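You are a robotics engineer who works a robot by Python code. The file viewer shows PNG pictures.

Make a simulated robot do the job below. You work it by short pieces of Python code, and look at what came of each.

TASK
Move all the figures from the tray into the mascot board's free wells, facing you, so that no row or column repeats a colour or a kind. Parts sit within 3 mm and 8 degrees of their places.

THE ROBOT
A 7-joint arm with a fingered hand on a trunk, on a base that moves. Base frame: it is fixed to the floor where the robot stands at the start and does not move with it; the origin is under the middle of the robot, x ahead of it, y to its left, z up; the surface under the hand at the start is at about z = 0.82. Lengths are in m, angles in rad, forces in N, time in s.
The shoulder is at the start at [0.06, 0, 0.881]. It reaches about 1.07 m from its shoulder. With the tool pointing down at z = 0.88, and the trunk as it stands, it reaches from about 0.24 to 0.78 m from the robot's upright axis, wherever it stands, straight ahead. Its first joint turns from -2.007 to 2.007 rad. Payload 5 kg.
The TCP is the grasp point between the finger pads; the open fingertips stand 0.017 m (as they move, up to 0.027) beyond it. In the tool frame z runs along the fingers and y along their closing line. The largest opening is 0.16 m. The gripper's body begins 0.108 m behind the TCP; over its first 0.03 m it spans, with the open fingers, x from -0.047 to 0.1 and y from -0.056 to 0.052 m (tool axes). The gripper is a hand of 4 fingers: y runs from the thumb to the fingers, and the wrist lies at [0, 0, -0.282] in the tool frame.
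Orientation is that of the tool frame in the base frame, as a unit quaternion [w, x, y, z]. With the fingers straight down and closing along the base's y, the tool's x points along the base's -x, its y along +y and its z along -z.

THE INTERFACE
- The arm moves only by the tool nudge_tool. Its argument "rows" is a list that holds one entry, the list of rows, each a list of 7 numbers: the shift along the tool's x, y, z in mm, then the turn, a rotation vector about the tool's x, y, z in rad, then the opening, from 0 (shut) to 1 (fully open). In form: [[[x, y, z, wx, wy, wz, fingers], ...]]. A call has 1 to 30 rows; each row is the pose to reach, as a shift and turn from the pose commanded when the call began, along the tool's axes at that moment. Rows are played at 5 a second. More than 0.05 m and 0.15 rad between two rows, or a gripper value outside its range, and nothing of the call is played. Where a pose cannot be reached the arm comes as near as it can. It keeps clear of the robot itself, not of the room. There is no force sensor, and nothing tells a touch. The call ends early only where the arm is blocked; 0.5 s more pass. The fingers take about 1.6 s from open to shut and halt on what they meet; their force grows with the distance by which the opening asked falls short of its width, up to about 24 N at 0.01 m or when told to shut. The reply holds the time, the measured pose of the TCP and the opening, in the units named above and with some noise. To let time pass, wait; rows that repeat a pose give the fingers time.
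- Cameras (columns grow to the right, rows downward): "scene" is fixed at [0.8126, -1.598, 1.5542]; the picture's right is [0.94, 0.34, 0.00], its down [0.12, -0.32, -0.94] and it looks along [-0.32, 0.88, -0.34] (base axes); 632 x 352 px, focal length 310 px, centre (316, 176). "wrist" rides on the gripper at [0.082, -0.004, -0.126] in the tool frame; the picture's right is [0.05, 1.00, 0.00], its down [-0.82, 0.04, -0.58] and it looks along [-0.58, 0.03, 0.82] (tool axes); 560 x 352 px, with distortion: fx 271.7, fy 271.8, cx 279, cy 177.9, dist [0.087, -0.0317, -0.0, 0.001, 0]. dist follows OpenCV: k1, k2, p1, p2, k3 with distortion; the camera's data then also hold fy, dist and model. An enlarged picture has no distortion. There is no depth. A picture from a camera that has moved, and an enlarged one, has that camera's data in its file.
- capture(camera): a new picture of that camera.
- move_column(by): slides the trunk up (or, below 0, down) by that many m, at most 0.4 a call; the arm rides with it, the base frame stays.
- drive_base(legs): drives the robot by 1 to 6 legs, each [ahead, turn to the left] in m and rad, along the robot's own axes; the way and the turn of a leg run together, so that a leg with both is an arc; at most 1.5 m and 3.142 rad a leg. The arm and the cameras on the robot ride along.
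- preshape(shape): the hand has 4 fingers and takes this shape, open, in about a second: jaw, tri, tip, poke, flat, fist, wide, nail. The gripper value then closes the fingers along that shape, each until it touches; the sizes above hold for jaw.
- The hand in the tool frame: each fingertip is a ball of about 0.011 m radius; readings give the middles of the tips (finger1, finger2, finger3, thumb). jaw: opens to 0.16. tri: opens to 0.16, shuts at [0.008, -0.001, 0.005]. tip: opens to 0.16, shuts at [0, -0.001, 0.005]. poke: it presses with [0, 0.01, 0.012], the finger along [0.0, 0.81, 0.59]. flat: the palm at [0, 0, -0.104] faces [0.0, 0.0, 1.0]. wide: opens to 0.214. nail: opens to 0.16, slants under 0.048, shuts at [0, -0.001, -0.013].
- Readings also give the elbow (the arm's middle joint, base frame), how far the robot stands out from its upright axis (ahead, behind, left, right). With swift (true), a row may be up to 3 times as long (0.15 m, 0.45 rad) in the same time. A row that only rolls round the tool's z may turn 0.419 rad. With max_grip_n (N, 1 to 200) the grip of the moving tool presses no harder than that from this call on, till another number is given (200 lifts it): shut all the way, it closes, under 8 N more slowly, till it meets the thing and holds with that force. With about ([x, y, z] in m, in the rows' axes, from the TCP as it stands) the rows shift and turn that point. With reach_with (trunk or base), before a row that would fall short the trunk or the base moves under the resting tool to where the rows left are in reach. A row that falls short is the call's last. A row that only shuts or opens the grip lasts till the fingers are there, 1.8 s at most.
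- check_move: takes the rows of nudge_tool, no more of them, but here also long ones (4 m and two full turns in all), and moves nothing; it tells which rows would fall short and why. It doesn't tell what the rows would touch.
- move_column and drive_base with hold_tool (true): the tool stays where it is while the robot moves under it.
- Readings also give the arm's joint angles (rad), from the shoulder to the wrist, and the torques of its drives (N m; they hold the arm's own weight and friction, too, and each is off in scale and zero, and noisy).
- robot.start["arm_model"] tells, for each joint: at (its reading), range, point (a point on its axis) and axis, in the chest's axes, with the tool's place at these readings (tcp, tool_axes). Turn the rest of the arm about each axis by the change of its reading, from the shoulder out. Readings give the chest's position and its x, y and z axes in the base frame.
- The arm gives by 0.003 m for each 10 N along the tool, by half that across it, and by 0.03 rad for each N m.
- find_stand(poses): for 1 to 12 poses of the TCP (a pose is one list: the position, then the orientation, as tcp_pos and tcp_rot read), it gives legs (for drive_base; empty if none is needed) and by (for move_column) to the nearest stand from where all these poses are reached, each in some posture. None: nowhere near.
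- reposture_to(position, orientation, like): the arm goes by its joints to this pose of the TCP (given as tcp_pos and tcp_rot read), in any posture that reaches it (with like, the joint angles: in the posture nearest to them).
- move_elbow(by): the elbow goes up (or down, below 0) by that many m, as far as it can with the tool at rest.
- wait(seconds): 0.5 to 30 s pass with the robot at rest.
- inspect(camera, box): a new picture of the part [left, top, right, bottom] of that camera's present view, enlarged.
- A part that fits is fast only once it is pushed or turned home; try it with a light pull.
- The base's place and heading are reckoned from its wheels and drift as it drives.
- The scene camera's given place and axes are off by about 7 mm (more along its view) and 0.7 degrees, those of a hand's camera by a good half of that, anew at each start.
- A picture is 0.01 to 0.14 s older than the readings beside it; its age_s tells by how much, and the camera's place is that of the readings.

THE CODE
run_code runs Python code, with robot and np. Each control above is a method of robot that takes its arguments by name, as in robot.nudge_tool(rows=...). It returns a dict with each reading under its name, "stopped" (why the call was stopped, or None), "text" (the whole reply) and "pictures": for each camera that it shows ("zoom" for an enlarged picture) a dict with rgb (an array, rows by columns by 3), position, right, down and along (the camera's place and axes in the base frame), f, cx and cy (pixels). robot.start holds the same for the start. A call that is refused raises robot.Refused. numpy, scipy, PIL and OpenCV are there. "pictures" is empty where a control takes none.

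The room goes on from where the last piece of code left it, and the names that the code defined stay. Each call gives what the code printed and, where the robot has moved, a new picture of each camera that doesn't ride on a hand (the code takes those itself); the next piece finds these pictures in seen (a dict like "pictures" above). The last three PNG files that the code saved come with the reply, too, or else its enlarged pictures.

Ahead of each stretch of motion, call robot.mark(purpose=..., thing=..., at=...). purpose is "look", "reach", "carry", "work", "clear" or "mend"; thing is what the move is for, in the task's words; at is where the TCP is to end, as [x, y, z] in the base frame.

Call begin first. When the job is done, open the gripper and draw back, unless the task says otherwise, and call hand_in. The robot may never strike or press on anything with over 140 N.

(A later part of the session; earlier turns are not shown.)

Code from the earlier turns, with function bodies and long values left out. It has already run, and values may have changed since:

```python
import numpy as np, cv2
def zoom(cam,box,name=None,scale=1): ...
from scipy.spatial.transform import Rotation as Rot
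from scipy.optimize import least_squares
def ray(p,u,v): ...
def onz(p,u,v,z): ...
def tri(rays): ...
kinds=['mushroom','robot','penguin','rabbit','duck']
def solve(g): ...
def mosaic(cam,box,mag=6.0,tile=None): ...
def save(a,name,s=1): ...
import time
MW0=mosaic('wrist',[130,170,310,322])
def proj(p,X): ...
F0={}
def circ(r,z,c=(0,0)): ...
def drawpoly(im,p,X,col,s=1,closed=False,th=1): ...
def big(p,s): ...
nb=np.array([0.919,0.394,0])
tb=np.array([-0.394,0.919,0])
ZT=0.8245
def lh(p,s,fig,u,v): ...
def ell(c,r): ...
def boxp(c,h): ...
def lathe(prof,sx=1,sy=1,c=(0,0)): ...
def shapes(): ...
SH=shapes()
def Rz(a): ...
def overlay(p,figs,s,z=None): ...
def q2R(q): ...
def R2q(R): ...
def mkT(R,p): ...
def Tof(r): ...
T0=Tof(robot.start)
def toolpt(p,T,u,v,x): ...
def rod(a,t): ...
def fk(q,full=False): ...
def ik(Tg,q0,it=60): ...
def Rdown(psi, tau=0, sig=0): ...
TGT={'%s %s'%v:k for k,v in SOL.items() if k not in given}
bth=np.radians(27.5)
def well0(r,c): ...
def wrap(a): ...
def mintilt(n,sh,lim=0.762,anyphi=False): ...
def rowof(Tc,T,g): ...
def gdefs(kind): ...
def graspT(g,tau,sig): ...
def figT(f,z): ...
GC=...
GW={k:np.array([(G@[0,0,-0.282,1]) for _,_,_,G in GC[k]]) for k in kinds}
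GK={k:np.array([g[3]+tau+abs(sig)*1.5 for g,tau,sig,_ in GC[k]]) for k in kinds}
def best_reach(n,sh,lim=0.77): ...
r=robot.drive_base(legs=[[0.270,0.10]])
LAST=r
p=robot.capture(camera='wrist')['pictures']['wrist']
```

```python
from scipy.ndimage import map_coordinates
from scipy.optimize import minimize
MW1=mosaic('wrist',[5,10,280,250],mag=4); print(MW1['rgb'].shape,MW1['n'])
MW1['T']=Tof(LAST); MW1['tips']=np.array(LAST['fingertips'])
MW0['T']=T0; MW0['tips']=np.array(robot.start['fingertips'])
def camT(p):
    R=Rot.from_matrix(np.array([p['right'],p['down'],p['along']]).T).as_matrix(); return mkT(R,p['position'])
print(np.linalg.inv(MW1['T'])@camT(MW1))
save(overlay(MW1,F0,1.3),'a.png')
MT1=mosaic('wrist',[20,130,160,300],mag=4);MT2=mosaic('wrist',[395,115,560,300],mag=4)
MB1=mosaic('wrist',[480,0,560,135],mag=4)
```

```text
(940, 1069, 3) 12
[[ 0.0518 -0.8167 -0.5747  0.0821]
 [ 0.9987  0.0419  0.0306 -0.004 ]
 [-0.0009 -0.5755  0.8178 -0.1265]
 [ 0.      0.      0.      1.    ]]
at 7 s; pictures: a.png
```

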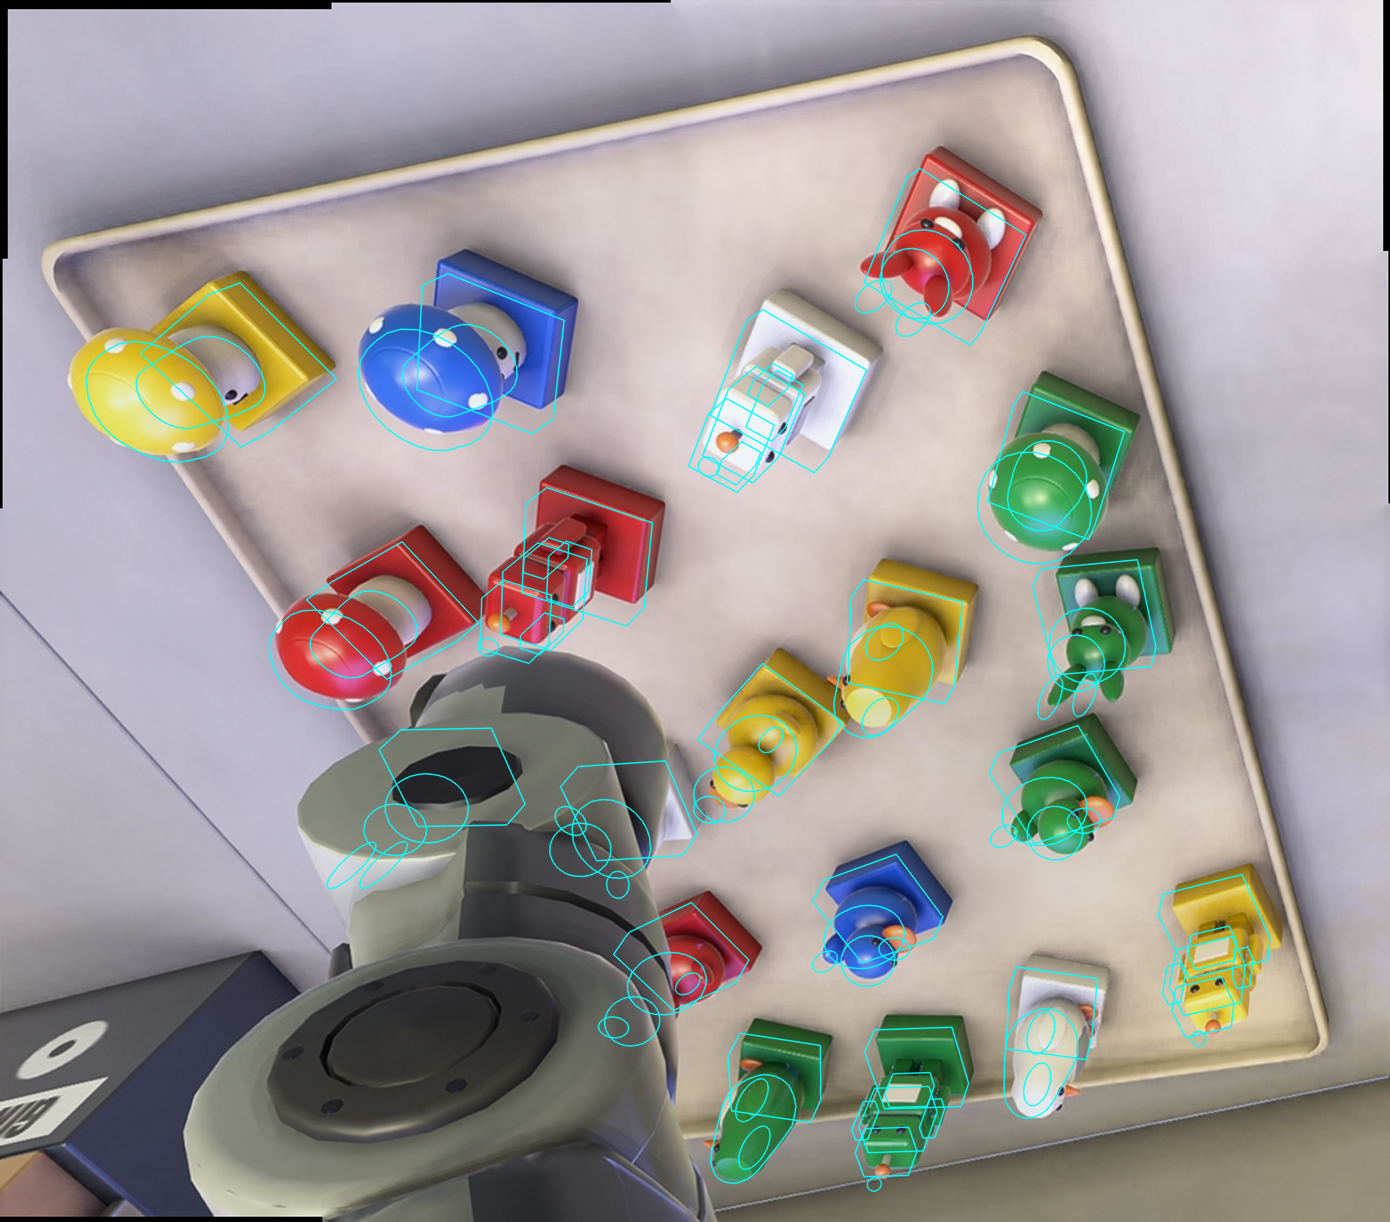

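```python
lib=r'''
def prep(p,sig=1.0):
    if 'lab' not in p:
        lab=cv2.cvtColor(p['rgb'].astype(np.float32)/255,cv2.COLOR_RGB2Lab)
        p['lab']=cv2.GaussianBlur(lab,(0,0),sig)
        l2=cv2.GaussianBlur(lab,(0,0),2.0)
        p['gx']=cv2.Sobel(l2,cv2.CV_32F,1,0)/8;p['gy']=cv2.Sobel(l2,cv2.CV_32F,0,1)/8
        p['bad']=cv2.dilate((p['rgb'].max(2)==0).astype(np.uint8),np.ones((9,9),np.uint8))
    return p
def se3(x): return mkT(Rot.from_rotvec(x[3:6]).as_matrix(),x[:3])
def xf(T,X): return np.asarray(X)@T[:3,:3].T+T[:3,3]
def projT(p,Tc,X):
    c=(np.atleast_2d(X)-Tc[:3,3])@Tc[:3,:3]; z=np.maximum(c[:,2],1e-3)
    return np.c_[p['f']*c[:,0]/z+p['cx'],p['f']*c[:,1]/z+p['cy']]
def depthT(Tc,X): return (np.atleast_2d(X)-Tc[:3,3])@Tc[:3,2]
def hullmask(m,p,Tc,X,pad=0):
    if depthT(Tc,X).max()<0.02: return
    X=X[depthT(Tc,X)>0.015]
    uv=np.clip(projT(p,Tc,X),-20000,20000); h=cv2.convexHull(np.round(uv).astype(np.int32)); cv2.fillConvexPoly(m,h,1)
    if pad>0: cv2.polylines(m,[h],True,1,int(max(1,2*pad)))
SPH=ell((0,0,0),(1,1,1))[::3]
def hand_caps(tips):
    caps=[]
    for i,t in enumerate(np.array(tips)):
        caps+=finger_caps(t,i)
    return caps
def handmask(p,Tct,pad=0.003):
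    m=np.zeros(p['rgb'].shape[:2],np.uint8)
    for a,b,ra,rb in hand_caps(p['tips']): hullmask(m,p,Tct,np.r_[a+SPH*(ra+pad),b+SPH*(rb+pad)])
    return m
def box_samples(cam_f,S,H,n=22):
    # unit box coords: x,y in +-0.5, z in 0..1 ; cam_f camera in the figure frame
    vis={('x',s):s*cam_f[0]>S/2 for s in (-1,1)};vis.update({('y',s):s*cam_f[1]>S/2 for s in (-1,1)});vis[('z',1)]=cam_f[2]>H;vis[('z',-1)]=False
    U=[];D=[];K=[]
    t=np.linspace(-0.42,0.42,n)
    for s in (-1,1):
        for zs in (-1,1):
            z=(zs+1)/2
            k=int(vis[('x',s)])+int(vis[('z',zs)])
            if k: U+=[(s/2,a,z) for a in t];D+=[(0,1,0)]*n;K+=[k if zs>0 else 0]*n
            k=int(vis[('y',s)])+int(vis[('z',zs)])
            if k: U+=[(a,s/2,z) for a in t];D+=[(1,0,0)]*n;K+=[k if zs>0 else 0]*n
        for s2 in (-1,1):
            if int(vis[('x',s)])+int(vis[('y',s2)])==1:
                tt=np.linspace(0.2,0.8,7);U+=[(s/2,s2/2,a) for a in tt];D+=[(0,0,1)]*7;K+=[3]*7
    return np.array(U),np.array(D,float),np.array(K)
def normals(p,Tc,X,D):
    a=projT(p,Tc,X);b=projT(p,Tc,X+D*1e-3);t=b-a;t/=np.linalg.norm(t,axis=1)[:,None]+1e-9
    return a,np.c_[-t[:,1],t[:,0]]
def inside(m,uv,b=6):
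    h,w=m.shape; ok=(uv[:,0]>b)&(uv[:,0]<w-b-1)&(uv[:,1]>b)&(uv[:,1]<h-b-1)
    ii=np.clip(np.round(uv).astype(int),0,[w-1,h-1]); return ok&(m[ii[:,1],ii[:,0]]==0)
def coarse(p,uv,nr,R,step=1,cap=4.0,w=None):
    h,wd=p['gx'].shape[:2]; g=np.arange(-R,R+1,step); du,dv=np.meshgrid(g,g)
    u=np.clip(np.round(uv[:,0][None]+du.ravel()[:,None]).astype(int),0,wd-1);v=np.clip(np.round(uv[:,1][None]+dv.ravel()[:,None]).astype(int),0,h-1)
    gx=p['gx'][v,u];gy=p['gy'][v,u]
    a=np.linalg.norm(gx*nr[None,:,0,None]+gy*nr[None,:,1,None],axis=2); b=np.linalg.norm(gx*nr[None,:,1,None]-gy*nr[None,:,0,None],axis=2)
    s=np.tanh(np.maximum(a-1.5*b,0)/cap)
    s=s.mean(1) if w is None else (s*w).sum(1)/w.sum()
    i=s.argmax(); return np.array([du.ravel()[i],dv.ravel()[i]]),s[i]
def search(p,uv,nr,R):
    R=int(np.ceil(R)); k=np.arange(-R-1,R+1.01,0.5); tg=np.c_[nr[:,1],-nr[:,0]]
    prof=0
    for o in (-2,-1,0,1,2):
        P=uv[:,None,:]+k[None,:,None]*nr[:,None,:]+o*tg[:,None,:]
        prof=prof+cv2.remap(p['lab'],P[...,0].astype(np.float32),P[...,1].astype(np.float32),cv2.INTER_LINEAR,borderMode=cv2.BORDER_REPLICATE)/5
    g=np.linalg.norm(prof[:,2:]-prof[:,:-2],axis=2); kk=k[1:-1]
    i=(g*np.exp(-0.5*(kk/(1.2*R))**2)[None]).argmax(1); ok=(i>0)&(i<len(kk)-1); i=np.clip(i,1,len(kk)-2); r=np.arange(len(i))
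    a,b,c=g[r,i-1],g[r,i],g[r,i+1]; d=np.clip(0.5*(a-c)/np.minimum(a-2*b+c,-1e-6),-1,1)
    return uv+(kk[i]+0.5*d)[:,None]*nr,b,ok&(b>0.9)
def figmask(p,Tc,poses,me=None,pad=0.0015,maxd=None):
    # poses: name->4x4 ; masks own body and all figures nearer than me
    m=np.zeros(p['rgb'].shape[:2],np.uint8)
    dm=np.linalg.norm((poses[me][:3,3]-Tc[:3,3])[:2]) if me else 9
    for n,T in poses.items():
        d=depthT(Tc,T[:3,3])[0]
        if d<0.02: continue
        if me and n!=me and np.linalg.norm((T[:3,3]-Tc[:3,3])[:2])>dm+0.02 and T[2,3]<poses[me][2,3]+0.01: continue
        for j,part in enumerate(SH[n.split()[1]]):
            if n==me and j==0: continue
            hullmask(m,p,Tc,xf(T,part/1000),pad*p['f']/d)
    return m
def base_obs(p,Tc,poses,n,Rmm,hm=None,cR=0,m=None):
    prep(p);T=poses[n];d=depthT(Tc,T[:3,3])[0]
    if d<0.05: return None
    px=p['f']/d/1000
    U,D,K=box_samples(xf(np.linalg.inv(T),Tc[:3,3]),BS,BH)
    uv,nr=normals(p,Tc,xf(T,U*[BS,BS,BH]),D@T[:3,:3].T)
    if not inside(p['bad'],uv).any(): return None
    if m is None: m=figmask(p,Tc,poses,n)
    ok=inside(m,uv,-1e5)
    m2=p['bad'] if hm is None else hm|p['bad']
    sh=np.zeros(2);sc=0
    if cR:
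        o2=ok&inside(m2,uv)
        if o2.sum()<12: return None
        R=int(cR*px); sh,sc=coarse(p,uv[o2],nr[o2],R,max(1,R//20))
    ok&=inside(m2,uv+sh)
    if ok.sum()<12: return None
    q,g,o=search(p,uv[ok]+sh,nr[ok],max(2,Rmm*px))
    if o.sum()<10: return None
    K=K[ok][o]; w=np.where(K==2,0.35,np.where(K==3,0.5,1.0))*np.minimum(1,g[o]/4)**0.5
    return dict(n=n,U=U[ok][o],K=K,uv=q[o],nr=nr[ok][o],w=w,px=px,sh=sh,sc=sc)
def base_res(p,Tc,T,o,S=None,H=None):
    S=S or BS;H=H or BH
    return ((projT(p,Tc,xf(T,o['U']*[S,S,H]))-o['uv'])*o['nr']).sum(1)/o['px']*o['w']
def fit_fig(p,Tc,poses,n,z,hm=None,cR=8):
    poses=dict(poses);T=poses[n];f=np.array([T[0,3],T[1,3],np.arctan2(T[1,0],T[0,0])]);f0=f.copy()
    for it,R in enumerate((1.5,1.2,0.8)):
        o=base_obs(p,Tc,poses,n,R,hm,cR if it==0 else 0)
        if o is None: return None,None
        s=least_squares(lambda x:np.r_[base_res(p,Tc,figT(x,z),o),(x-f0)*[30,30,1]],f,loss='soft_l1',f_scale=0.2,x_scale=[1e-3,1e-3,0.03]);f=s.x;poses[n]=figT(f,z)
    o['rms']=np.sqrt(np.median(s.fun[:-3]**2))*1.48
    return f,o
def drawbox(im,p,Tc,T,s=1,col=(0,255,255),S=None,H=None):
    S=S or BS;H=H or BH
    c=np.array([(-1,-1),(1,-1),(1,1),(-1,1)])*S/2
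    L=[np.c_[c,[H]*4][[0,1,2,3,0]],np.c_[c,[0]*4][[0,1,2,3,0]]]+[np.array([[a,b,0],[a,b,H]]) for a,b in c]+[np.array([[S/2,0,H],[S/2+0.006,0,H]])]
    for X in L:
        uv=projT(p,Tc,xf(T,X))*s+0.5*(s-1); cv2.polylines(im,[np.round(np.clip(uv,-1e4,1e4)*16).astype(np.int32)],False,col,1,cv2.LINE_AA,4)
def drawobs(im,o,s=1,col=(255,0,255)):
    for u,v in o['uv']*s+0.5*(s-1): cv2.circle(im,(int(u*16),int(v*16)),20,col,-1,cv2.LINE_AA,4)
'''
exec(lib)
BS,BH=0.0335,0.014
def finger_caps(t,i):
    s=-1 if i==3 else 1; x=t[0]
    if i==3: h2=np.array([x,-0.082,-0.024]);h1=np.array([x,-0.067,-0.057])
    elif i==1: h2=np.array([x,0.076,-0.025]);h1=np.array([x,0.058,-0.06])
    else: h2=np.array([x,0.09,-0.045]);h1=np.array([x,0.06,-0.07])
    b=np.array([x,s*0.035,-0.105])
    return [(t,h2,0.011,0.016),(h2,h1,0.016,0.017),(h1,b,0.017,0.017)]
TCN=np.linalg.inv(MW1['T'])@camT(MW1)
def fitall(p,Tc,F,z,cR=8,hm=None):
    out={};obs={}
    for n in F:
        poses={k:figT(out.get(k,v),z) for k,v in F.items()}
        f,o=fit_fig(p,Tc,poses,n,z,hm,cR)
        if f is not None: out[n]=f;obs[n]=o
    return out,obs
t0=time.time()
Fa,Oa=fitall(MW0,camT(MW0),F0,ZT,4,handmask(MW0,TCN))
Fb,Ob=fitall(MW1,camT(MW1),{k:v+[-0.004,0.004,0] for k,v in Fa.items()},ZT,4,handmask(MW1,TCN))
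print(time.time()-t0)
for n in Fa: print(n,Fa[n],round(Oa[n]['rms'],2),len(Oa[n]['w']),*(((Fb[n]-Fa[n])*[1000,1000,57.3],round(Ob[n]['rms'],2),len(Ob[n]['w'])) if n in Fb else ()))
im=big(MW1,1.4)
for n in Fb: drawbox(im,MW1,camT(MW1),figT(Fb[n],ZT),1.4);drawobs(im,Ob[n],1.4)
save(im,'a.png')
```

```text
3.7303578853607178
red rabbit [0.8728 0.0252 2.7116] 0.05 121 [-4.4544  5.456  -0.2765] 0.25 129
green mushroom [ 0.9322  0.0581 -1.8772] 0.09 124 [-4.3796  5.408  -0.0895] 0.06 95
white robot [ 0.9203 -0.0239  1.1381] 0.17 128 [-4.6321  5.4369 -0.549 ] 0.14 126
blue mushroom [ 0.9214 -0.1146  1.2576] 0.21 126 [-4.4899  5.8473  0.1759] 0.12 116
red robot [ 0.9858 -0.0969  1.3021] 0.18 131 [-4.5885  5.8557  0.1049] 0.11 121
yellow penguin [ 1.0026  0.0075 -1.7269] 0.17 102 [-4.6556  5.2573 -0.5369] 0.13 115
yellow duck [ 1.0467 -0.041  -0.6473] 0.13 117 [-4.8286  5.762   0.1118] 0.18 120
red mushroom [ 1.017  -0.1636 -0.9806] 0.12 99 [-4.0621  6.3889  0.1359] 0.25 92
blue rabbit [ 1.0858 -0.1588 -2.9314] 0.12 88
white duck [ 1.0904 -0.098  -2.9302] 0.23 118 [-8.1965  6.5998 -0.5915] 0.21 47
red duck [ 1.1618 -0.0867 -0.9696] 0.21 111 [-5.411   5.487  -0.6361] 0.12 58
blue duck [ 1.1247 -0.0084  2.1255] 0.06 116 [-4.8779  5.5421  0.1344] 0.05 113
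green duck [1.0566 0.0625 2.1306] 0.13 57 [-4.5454  5.2166 -0.1976] 0.12 109
green rabbit [ 0.9858  0.0752 -2.8912] 0.1 72 [-4.5136  5.3928 -0.0869] 0.07 120
yellow robot [ 1.1154  0.1246 -2.6578] 0.16 121 [-4.7143  5.2383  0.2009] 0.09 114
white penguin [1.1694 0.0603 1.4876] 0.21 122 [-5.0826  5.2425 -1.5466] 0.39 119
green robot [ 1.2101  0.0025 -3.0088] 0.11 109 [-4.8483  5.5133 -0.3394] 0.09 115
green penguin [ 1.2249 -0.0581 -1.7424] 0.11 102 [-4.8637  5.7429 -0.1653] 0.08 118
yellow mushroom [ 0.94   -0.1961  0.6686] 0.06 33 [-4.5616  6.0524 -0.8316] 0.18 120
at 7 s; pictures: a.png
```

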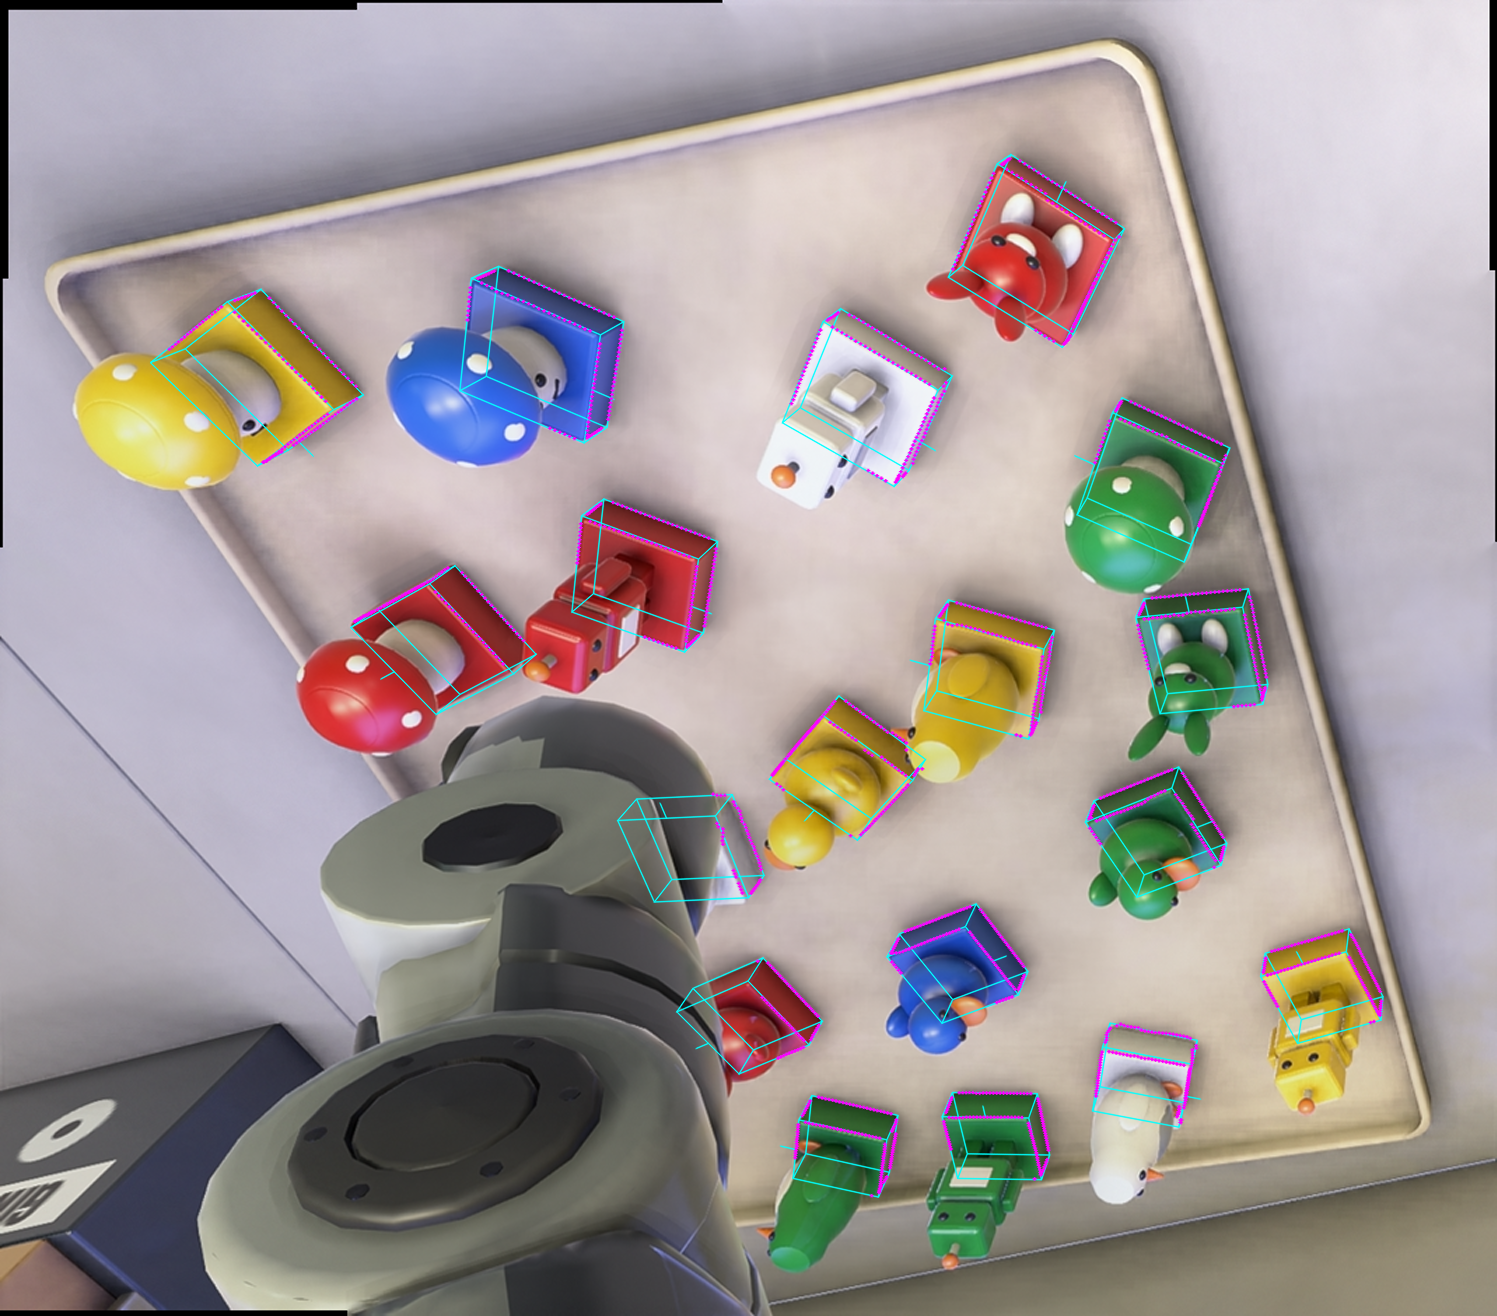

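```python
F1={n:(Fb[n] if n in Fb and n not in('white duck',) else Fa[n]+[-0.0047,0.0056,0]) for n in Fa}
def drawsph(im,p,Tc,c,r,s,col=(0,255,255)):
    d=c-Tc[:3,3];L=np.linalg.norm(d);d/=L;a=np.cross(d,[0,0,1.]);a/=np.linalg.norm(a);b=np.cross(d,a)
    t=np.linspace(0,2*np.pi,90)[:,None];X=c-d*r*r/L+(a*np.cos(t)+b*np.sin(t))*r*np.sqrt(1-r*r/L/L)
    uv=projT(p,Tc,X)*s+0.5*(s-1);cv2.polylines(im,[np.round(uv*16).astype(np.int32)],False,col,1,cv2.LINE_AA,4)
for p,nm in ((MT1,'a.png'),(MT2,'b.png')):
    p['tips']=MW1['tips']
    im=big(p,1.5)
    for t in MW1['tips']: drawsph(im,p,TCN,t,0.011,1.5)
    save(im,nm)
H1=zoom('scene',[410,85,470,145],'c.png',2)
```

```text
at 7 s; pictures: a.png, b.png, c.png
```

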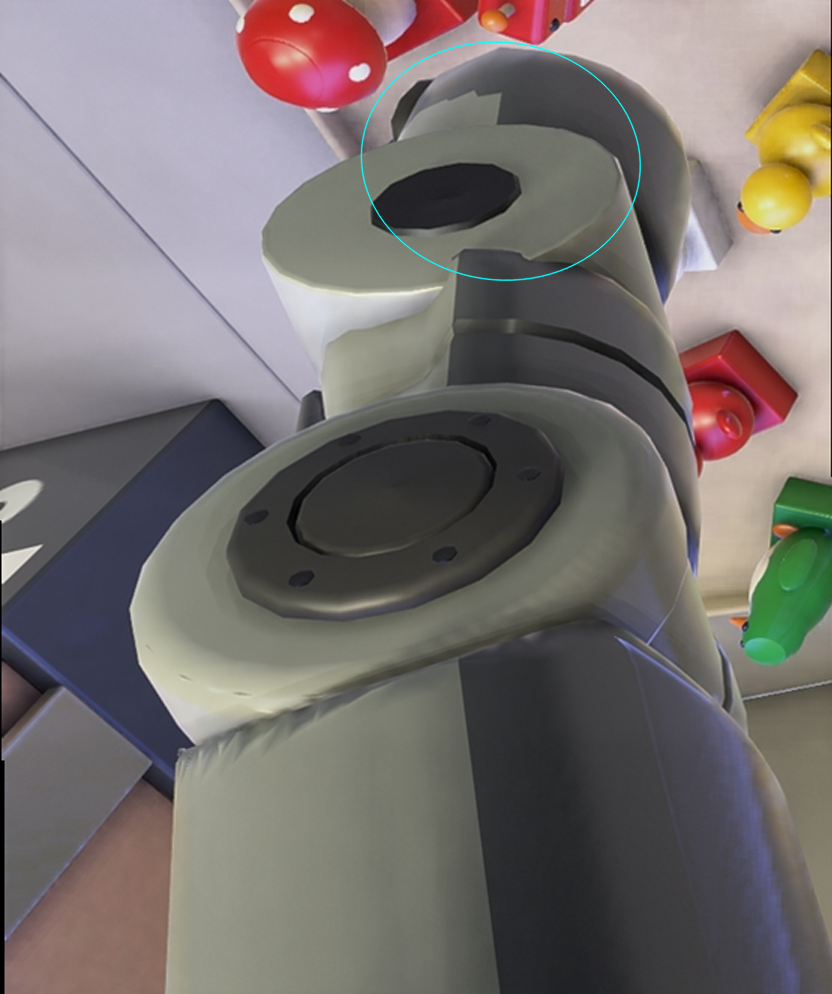

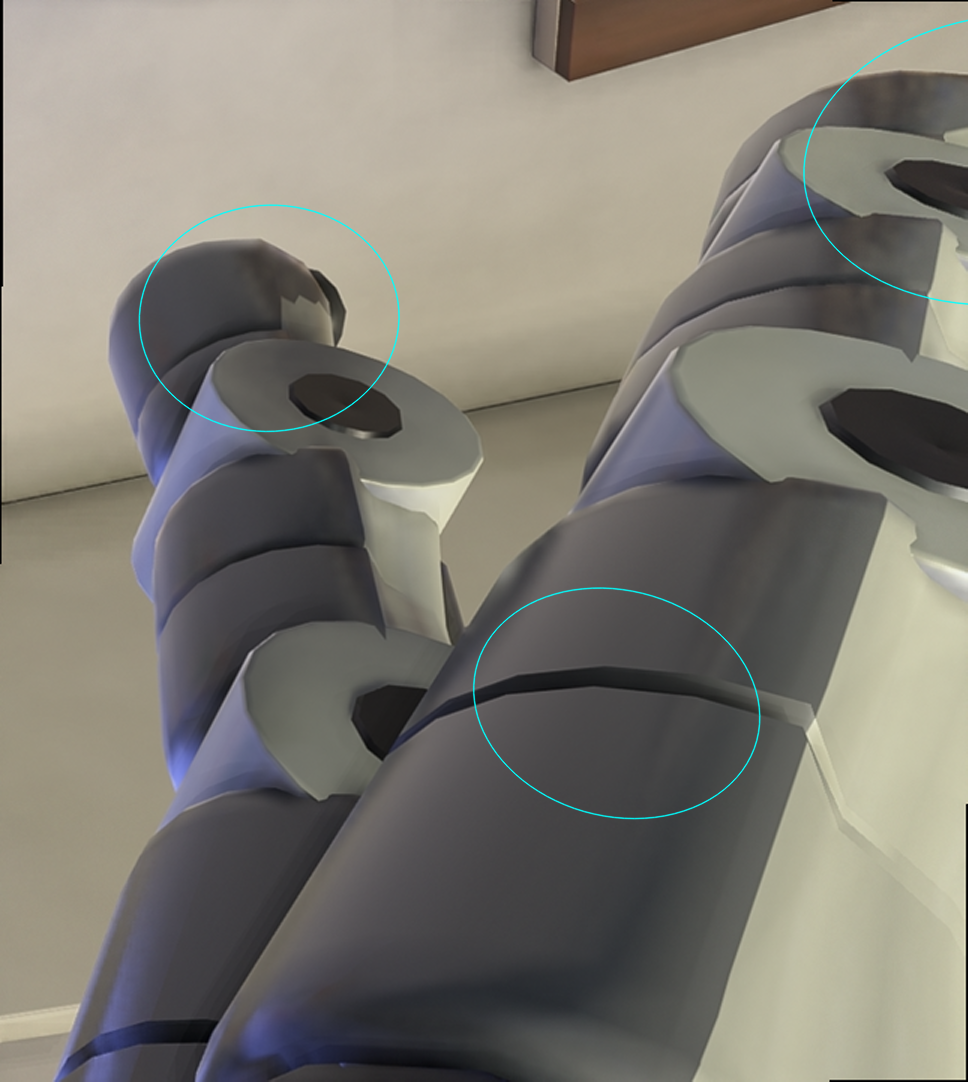

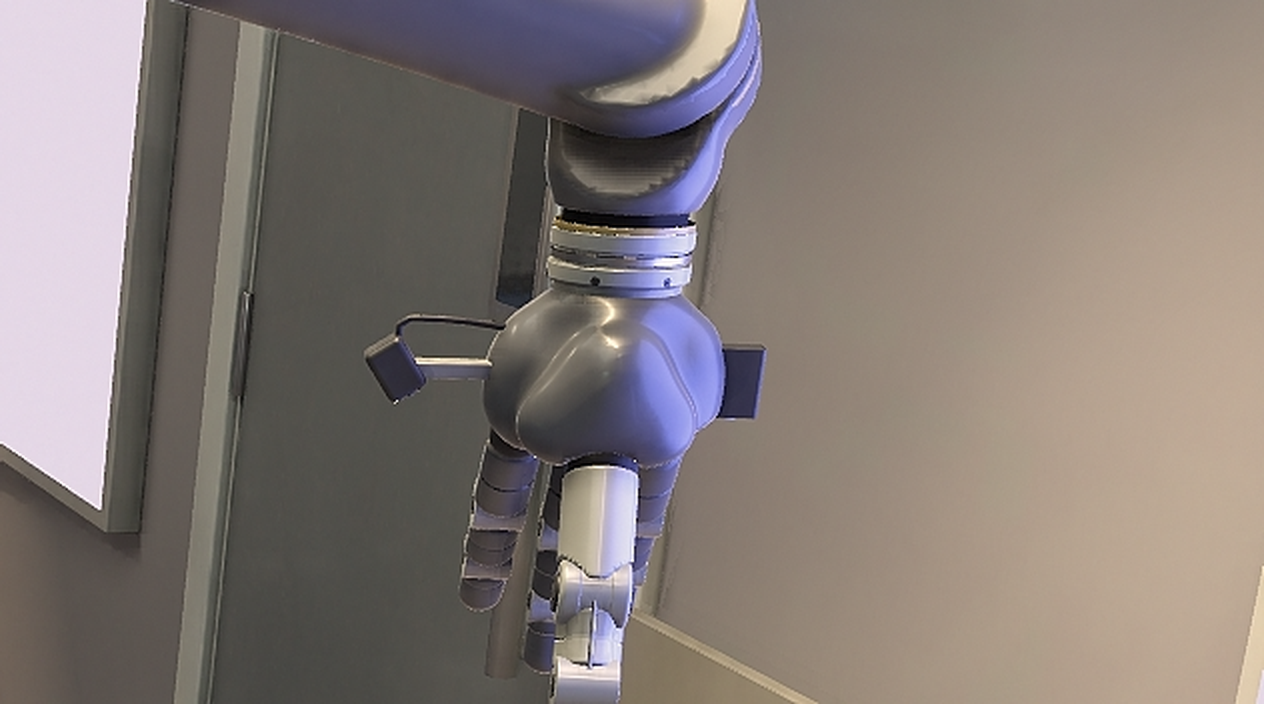

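```python
lib2=r'''
from scipy.spatial.transform import Slerp
from scipy.interpolate import PchipInterpolator
LOG=[]
def send(Ts,gs,**kw):
    global TCMD,LAST,GCUR
    rows=[rowof(TCMD,T,float(np.clip(g,0,1))) for T,g in zip(Ts,gs)]
    r=robot.nudge_tool(rows=[rows],**kw)
    LAST=r; Tm=Tof(r); GCUR=gs[-1]
    e=(Tm[:3,3]-Ts[-1][:3,3])*1000; er=Rot.from_matrix(Tm[:3,:3]@Ts[-1][:3,:3].T).as_rotvec()
    LOG.append((Ts[-1].copy(),Tm,np.array(r['joint angles']),np.array(r['chest position']),r['gripper_width'],np.array(r['fingertips'])))
    print('t %.1f rows %d err mm'%(r['time_s'],len(rows)),np.round(e,1),'mrad',np.round(er*1000,0),'w',r['gripper_width'],'q',r['joint angles'],'stop',r['stopped'])
    TCMD=Ts[-1].copy()
    if r['stopped'] or np.linalg.norm(e)>6: print(r['text']); raise RuntimeError('move not as planned')
    return r
def line(Ta,Tb,n,ease=True):
    s=np.arange(1,n+1)/n
    if ease and n>2: s=0.5*s+0.5*(s*s*(3-2*s))
    rv=Rot.from_matrix(Ta[:3,:3].T@Tb[:3,:3]).as_rotvec()
    return [mkT(Ta[:3,:3]@Rot.from_rotvec(rv*k).as_matrix(),Ta[:3,3]+(Tb[:3,3]-Ta[:3,3])*k) for k in s]
def up(T,d): T=T.copy();T[2,3]+=d;return T
PC=np.array([0,-0.001,0.005])
def grasp(g,tau=0,sig=0): return graspT(g,tau,sig)@mkT(np.eye(3),-PC)
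def stamp(p):
    p['T']=Tof(LAST);p['Tcmd']=TCMD.copy();p['tips']=np.array(LAST['fingertips']);return p
'''
exec(lib2)
TCMD=Tof(LAST);GCUR=1.0
MW1['Tcmd']=TCMD.copy()
n='red rabbit'; G=grasp((270,(-1,0,28)))
Tg=figT(F1[n],ZT)@G
Ts=line(TCMD,up(Tg,0.14),8); gs=list(np.linspace(1,0.25,9)[1:])
print(robot.check_move(rows=[[rowof(TCMD,T,g) for T,g in zip(Ts,gs)]])['text'])
robot.mark(purpose='reach',thing='red rabbit',at=[float(x) for x in Tg[:3,3]])
r=send(Ts,gs); print(r['text'])
p=robot.capture(camera='wrist')['pictures']['wrist']; save(p,'b.png',2)
H1=zoom('scene',[400,135,490,215],'c.png',2)
```

```text
every row is in reach
fingertips at the last pose, as now bent (base frame): [[0.895, 0.157, 1.013], [0.908, 0.113, 0.992], [0.95, 0.132, 1.013], [0.831, -0.053, 0.994]]
t 9.5 rows 8 err mm [1.9 0.8 0.8] mrad [ 1.  6. -3.] w 0.0524 q [0.106, 0.443, 0.04, 1.731, -0.332, 1.14, -1.405] stop None
time_s: 9.5
tcp_pos: [0.8716, 0.0319, 0.9983]
tcp_rot: [-0.003, 0.217, 0.976, 0.0]
gripper_width: 0.0524
shape: tip
fingertips: [[0.03, 0.1252, -0.0154], [0.0001, 0.0311, 0.0061], [-0.0294, 0.1254, -0.0151], [0.0003, -0.0429, 0.004]]
joint angles: [0.106, 0.443, 0.04, 1.731, -0.332, 1.14, -1.405]
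joint torques: [-0.77, -21.74, 0.97, -10.57, -0.15, -0.05, -0.05]
elbow: [0.5271, 0.0193, 1.4699]
joints allow a turn about the tool's z of: [6.283, -1.745]
trunk travel left (down, up): [-0.747, 0.243]
robot x, y, heading: [0.2654, 0.0121, 0.097]
stands out: [0.711, 0.302, 0.345, 0.345]
chest position: [0.2648, 0.0133, 1.1385]
chest axes: [[0.9952, 0.0975, -0.0001], [-0.0975, 0.9952, -0.0002], [0.0001, 0.0002, 1.0]]
at 10 s; pictures: scene, b.png, c.png
```

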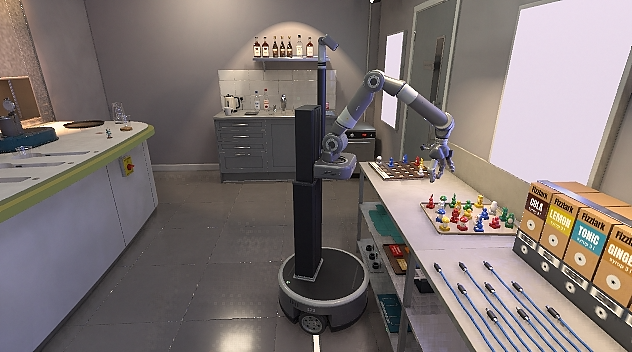

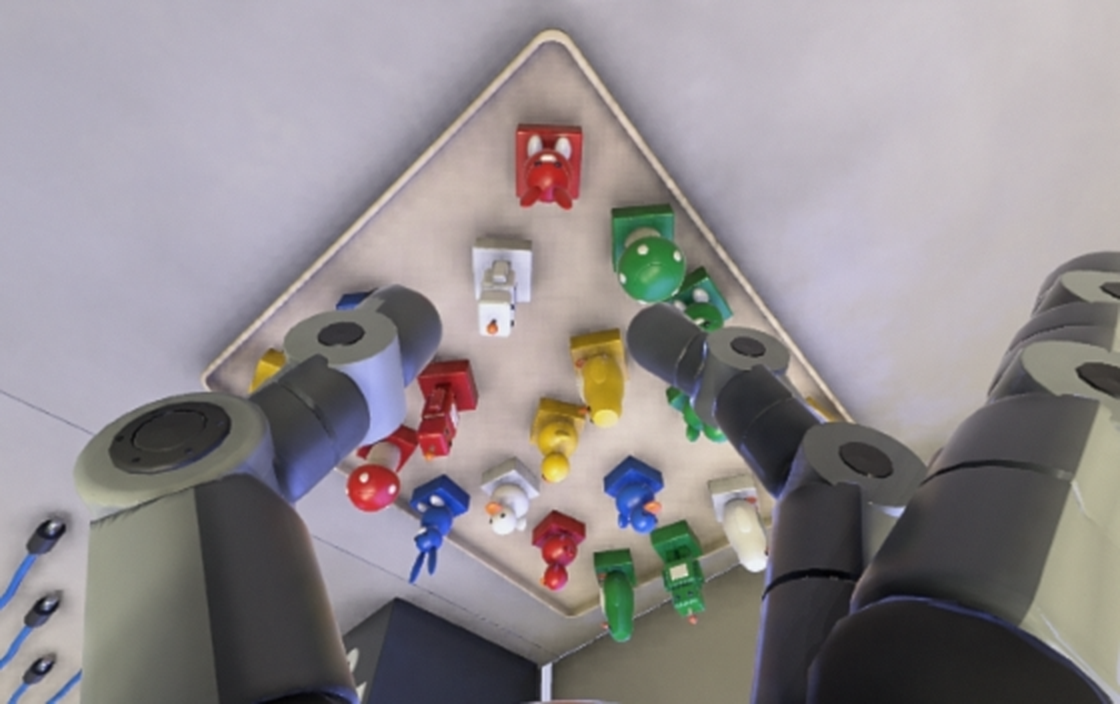

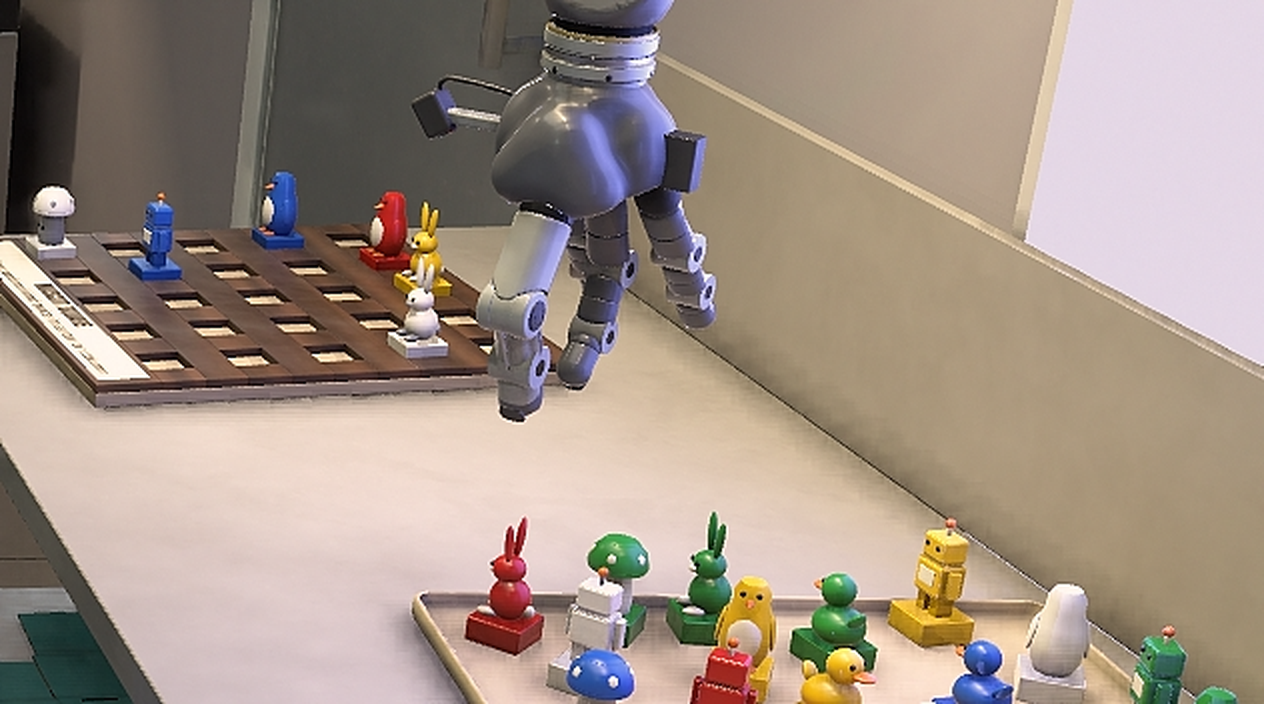

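```python
def tips_now():
    out=[]
    for k in range(6):
        d=np.random.uniform(-3,3,3)
        r=robot.check_move(rows=[[[float(d[0]),float(d[1]),float(d[2]),0,0,0,GCUR]]])
        X=np.array(r['fingertips at the last pose, as now bent (base frame)'])
        out.append(xf(np.linalg.inv(TCMD),X)-d/1000)
    return np.mean(out,0)
print(tips_now())
MW2=stamp(mosaic('wrist',[30,40,470,330],mag=3)); MW2['tips']=tips_now(); print(MW2['n'],MW2['spread'])
print(np.linalg.inv(MW2['T'])@camT(MW2)); print(np.linalg.inv(TCMD)@camT(MW2))
im=big(MW2,1.1)
for t in MW2['tips']: drawsph(im,MW2,TCN,t,0.011,1.1)
save(im,'a.png')
```

```text
[[ 0.0301  0.1252 -0.0159]
 [ 0.0003  0.0309  0.0051]
 [-0.0298  0.1252 -0.0157]
 [ 0.0001 -0.0379  0.0031]]
9 [0. 0. 0.]
[[ 0.0543 -0.8125 -0.5804  0.0831]
 [ 0.9985  0.0444  0.0313 -0.0042]
 [ 0.0004 -0.5812  0.8137 -0.127 ]
 [ 0.      0.      0.      1.    ]]
[[ 0.0516 -0.816  -0.5757  0.081 ]
 [ 0.9987  0.0429  0.0286 -0.0023]
 [ 0.0014 -0.5764  0.8172 -0.1283]
 [ 0.      0.      0.      1.    ]]
at 10 s; pictures: scene, a.png
```

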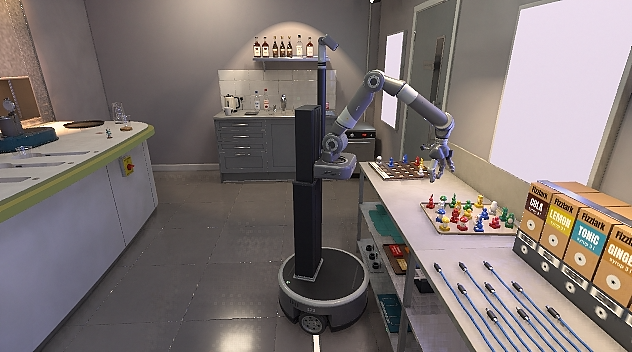

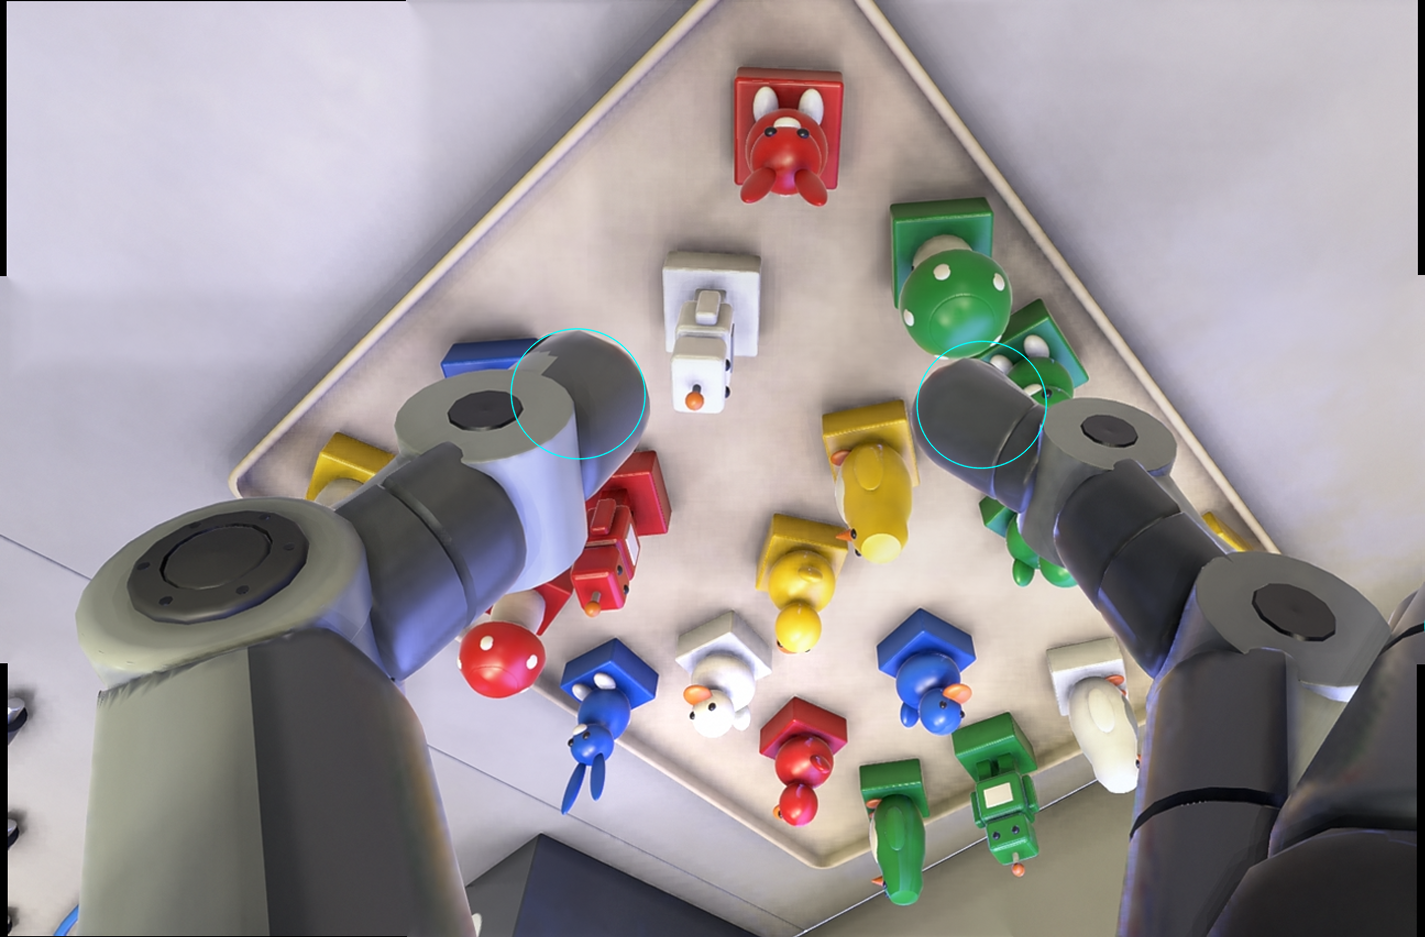

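```python
def tp(p,u,v,x,Tct=None):
    Tct=TCN if Tct is None else Tct
    d=Tct[:3,:3]@[(u-p['cx'])/p['f'],(v-p['cy'])/p['f'],1];o=Tct[:3,3];return o+d*(x-o[0])/d[0]
for n,u,v,x in [('th dist',485,410,.013),('th dist out',396,420,.012),('th dist in',574,410,.012),('th mid',218,560,.015),('th mid out',78,615,.013),('th mid in',365,560,.013),('f dist',1109,431,.012),('f dist in',1043,425,.011),('f dist out',1176,440,.011),('f mid',1294,611,.012),('f mid in',1197,590,.011),('f mid out',1390,630,.011)]:
    print(n,tp(MW2,u/1.1,v/1.1,x))
def finger_caps(t,i):
    t=np.array(t);x=t[0]
    if i in (0,2):
        h2=np.array([x,0.097,-0.040]);h1=np.array([x,0.066,-0.066]);b=np.array([x,0.035,-0.11])
        return [(t,h2,0.011,0.013),(h2,h1,0.013,0.014),(h1,b,0.014,0.014)]
    s=-1 if i==3 else 1; a=abs(t[1])
    if i==3:
        h2=np.array([x,-np.interp(a,[0.013,0.038,0.093],[0.030,0.049,0.082]),np.interp(a,[0.013,0.038,0.093],[-0.016,-0.018,-0.024])]);h1=np.array([x,-np.interp(a,[0.013,0.038,0.093],[0.060,0.066,0.067]),-0.055])
        return [(t,h2,0.0115,0.014),(h2,h1,0.014,0.017),(h1,np.array([x,-0.035,-0.11]),0.017,0.016)]
    h2=np.array([x,np.interp(a,[0.011,0.031,0.09],[0.027,0.043,0.075]),np.interp(a,[0.011,0.031,0.09],[-0.016,-0.018,-0.026])]);h1=np.array([x,np.interp(a,[0.011,0.031,0.09],[0.048,0.055,0.058]),-0.055])
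    return [(t,h2,0.011,0.013),(h2,h1,0.013,0.014),(h1,np.array([x,0.035,-0.11]),0.014,0.014)]
hm=handmask(MW2,TCN,0.002)
Fc,Oc=fitall(MW2,camT(MW2),F1,ZT,5,hm)
for n in Fc: print(n,(Fc[n]-F1[n])*[1000,1000,57.3],round(Oc[n]['rms'],2),len(Oc[n]['w']))
im=big(MW2,1.1); im[cv2.resize(hm,im.shape[1::-1])>0,2]=160
for n in Fc: drawbox(im,MW2,camT(MW2),figT(Fc[n],ZT),1.1);drawobs(im,Oc[n],1.1)
save(im,'a.png')
```

```text
th dist [ 0.013  -0.0442 -0.0228]
th dist out [ 0.012  -0.0558 -0.0246]
th dist in [ 0.012  -0.0326 -0.0203]
th mid [ 0.015  -0.062  -0.0563]
th mid out [ 0.013  -0.073  -0.0628]
th mid in [ 0.013  -0.0484 -0.0534]
f dist [ 0.012   0.0437 -0.0198]
f dist in [ 0.011   0.0349 -0.0174]
f dist out [ 0.011   0.0538 -0.0199]
f mid [ 0.012   0.0548 -0.0549]
f mid in [ 0.011   0.0455 -0.0511]
f mid out [ 0.011   0.0655 -0.0563]
red rabbit [ 1.5256 -3.5715  0.4036] 0.13 107
green mushroom [ 1.5298 -3.2056  0.8654] 0.28 112
white robot [ 1.5858 -3.5338  0.2795] 0.19 129
blue mushroom [ 2.0672 -2.6594  0.387 ] 0.02 17
red robot [ 1.5238 -3.4632  0.0963] 0.07 73
yellow penguin [ 1.5313 -3.2091  0.8663] 0.07 117
yellow duck [ 1.6095 -3.3561  0.0493] 0.15 119
red mushroom [ 1.4214 -4.6354 -0.332 ] 0.03 34
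blue rabbit [ 1.7551 -2.8428  0.6822] 0.09 120
white duck [ 1.4324 -3.0113  0.34  ] 0.22 116
red duck [ 2.0059 -2.8603  0.6191] 0.18 116
blue duck [ 1.5616 -3.1372  0.0513] 0.06 115
green rabbit [ 1.5906 -4.0513  0.2709] 0.18 67
white penguin [ 1.7459 -2.7066  2.0513] 0.23 71
green robot [ 1.4618 -2.9658  0.1337] 0.11 120
green penguin [ 1.5924 -3.2467 -0.7401] 0.19 122
at 10 s; pictures: a.png
```

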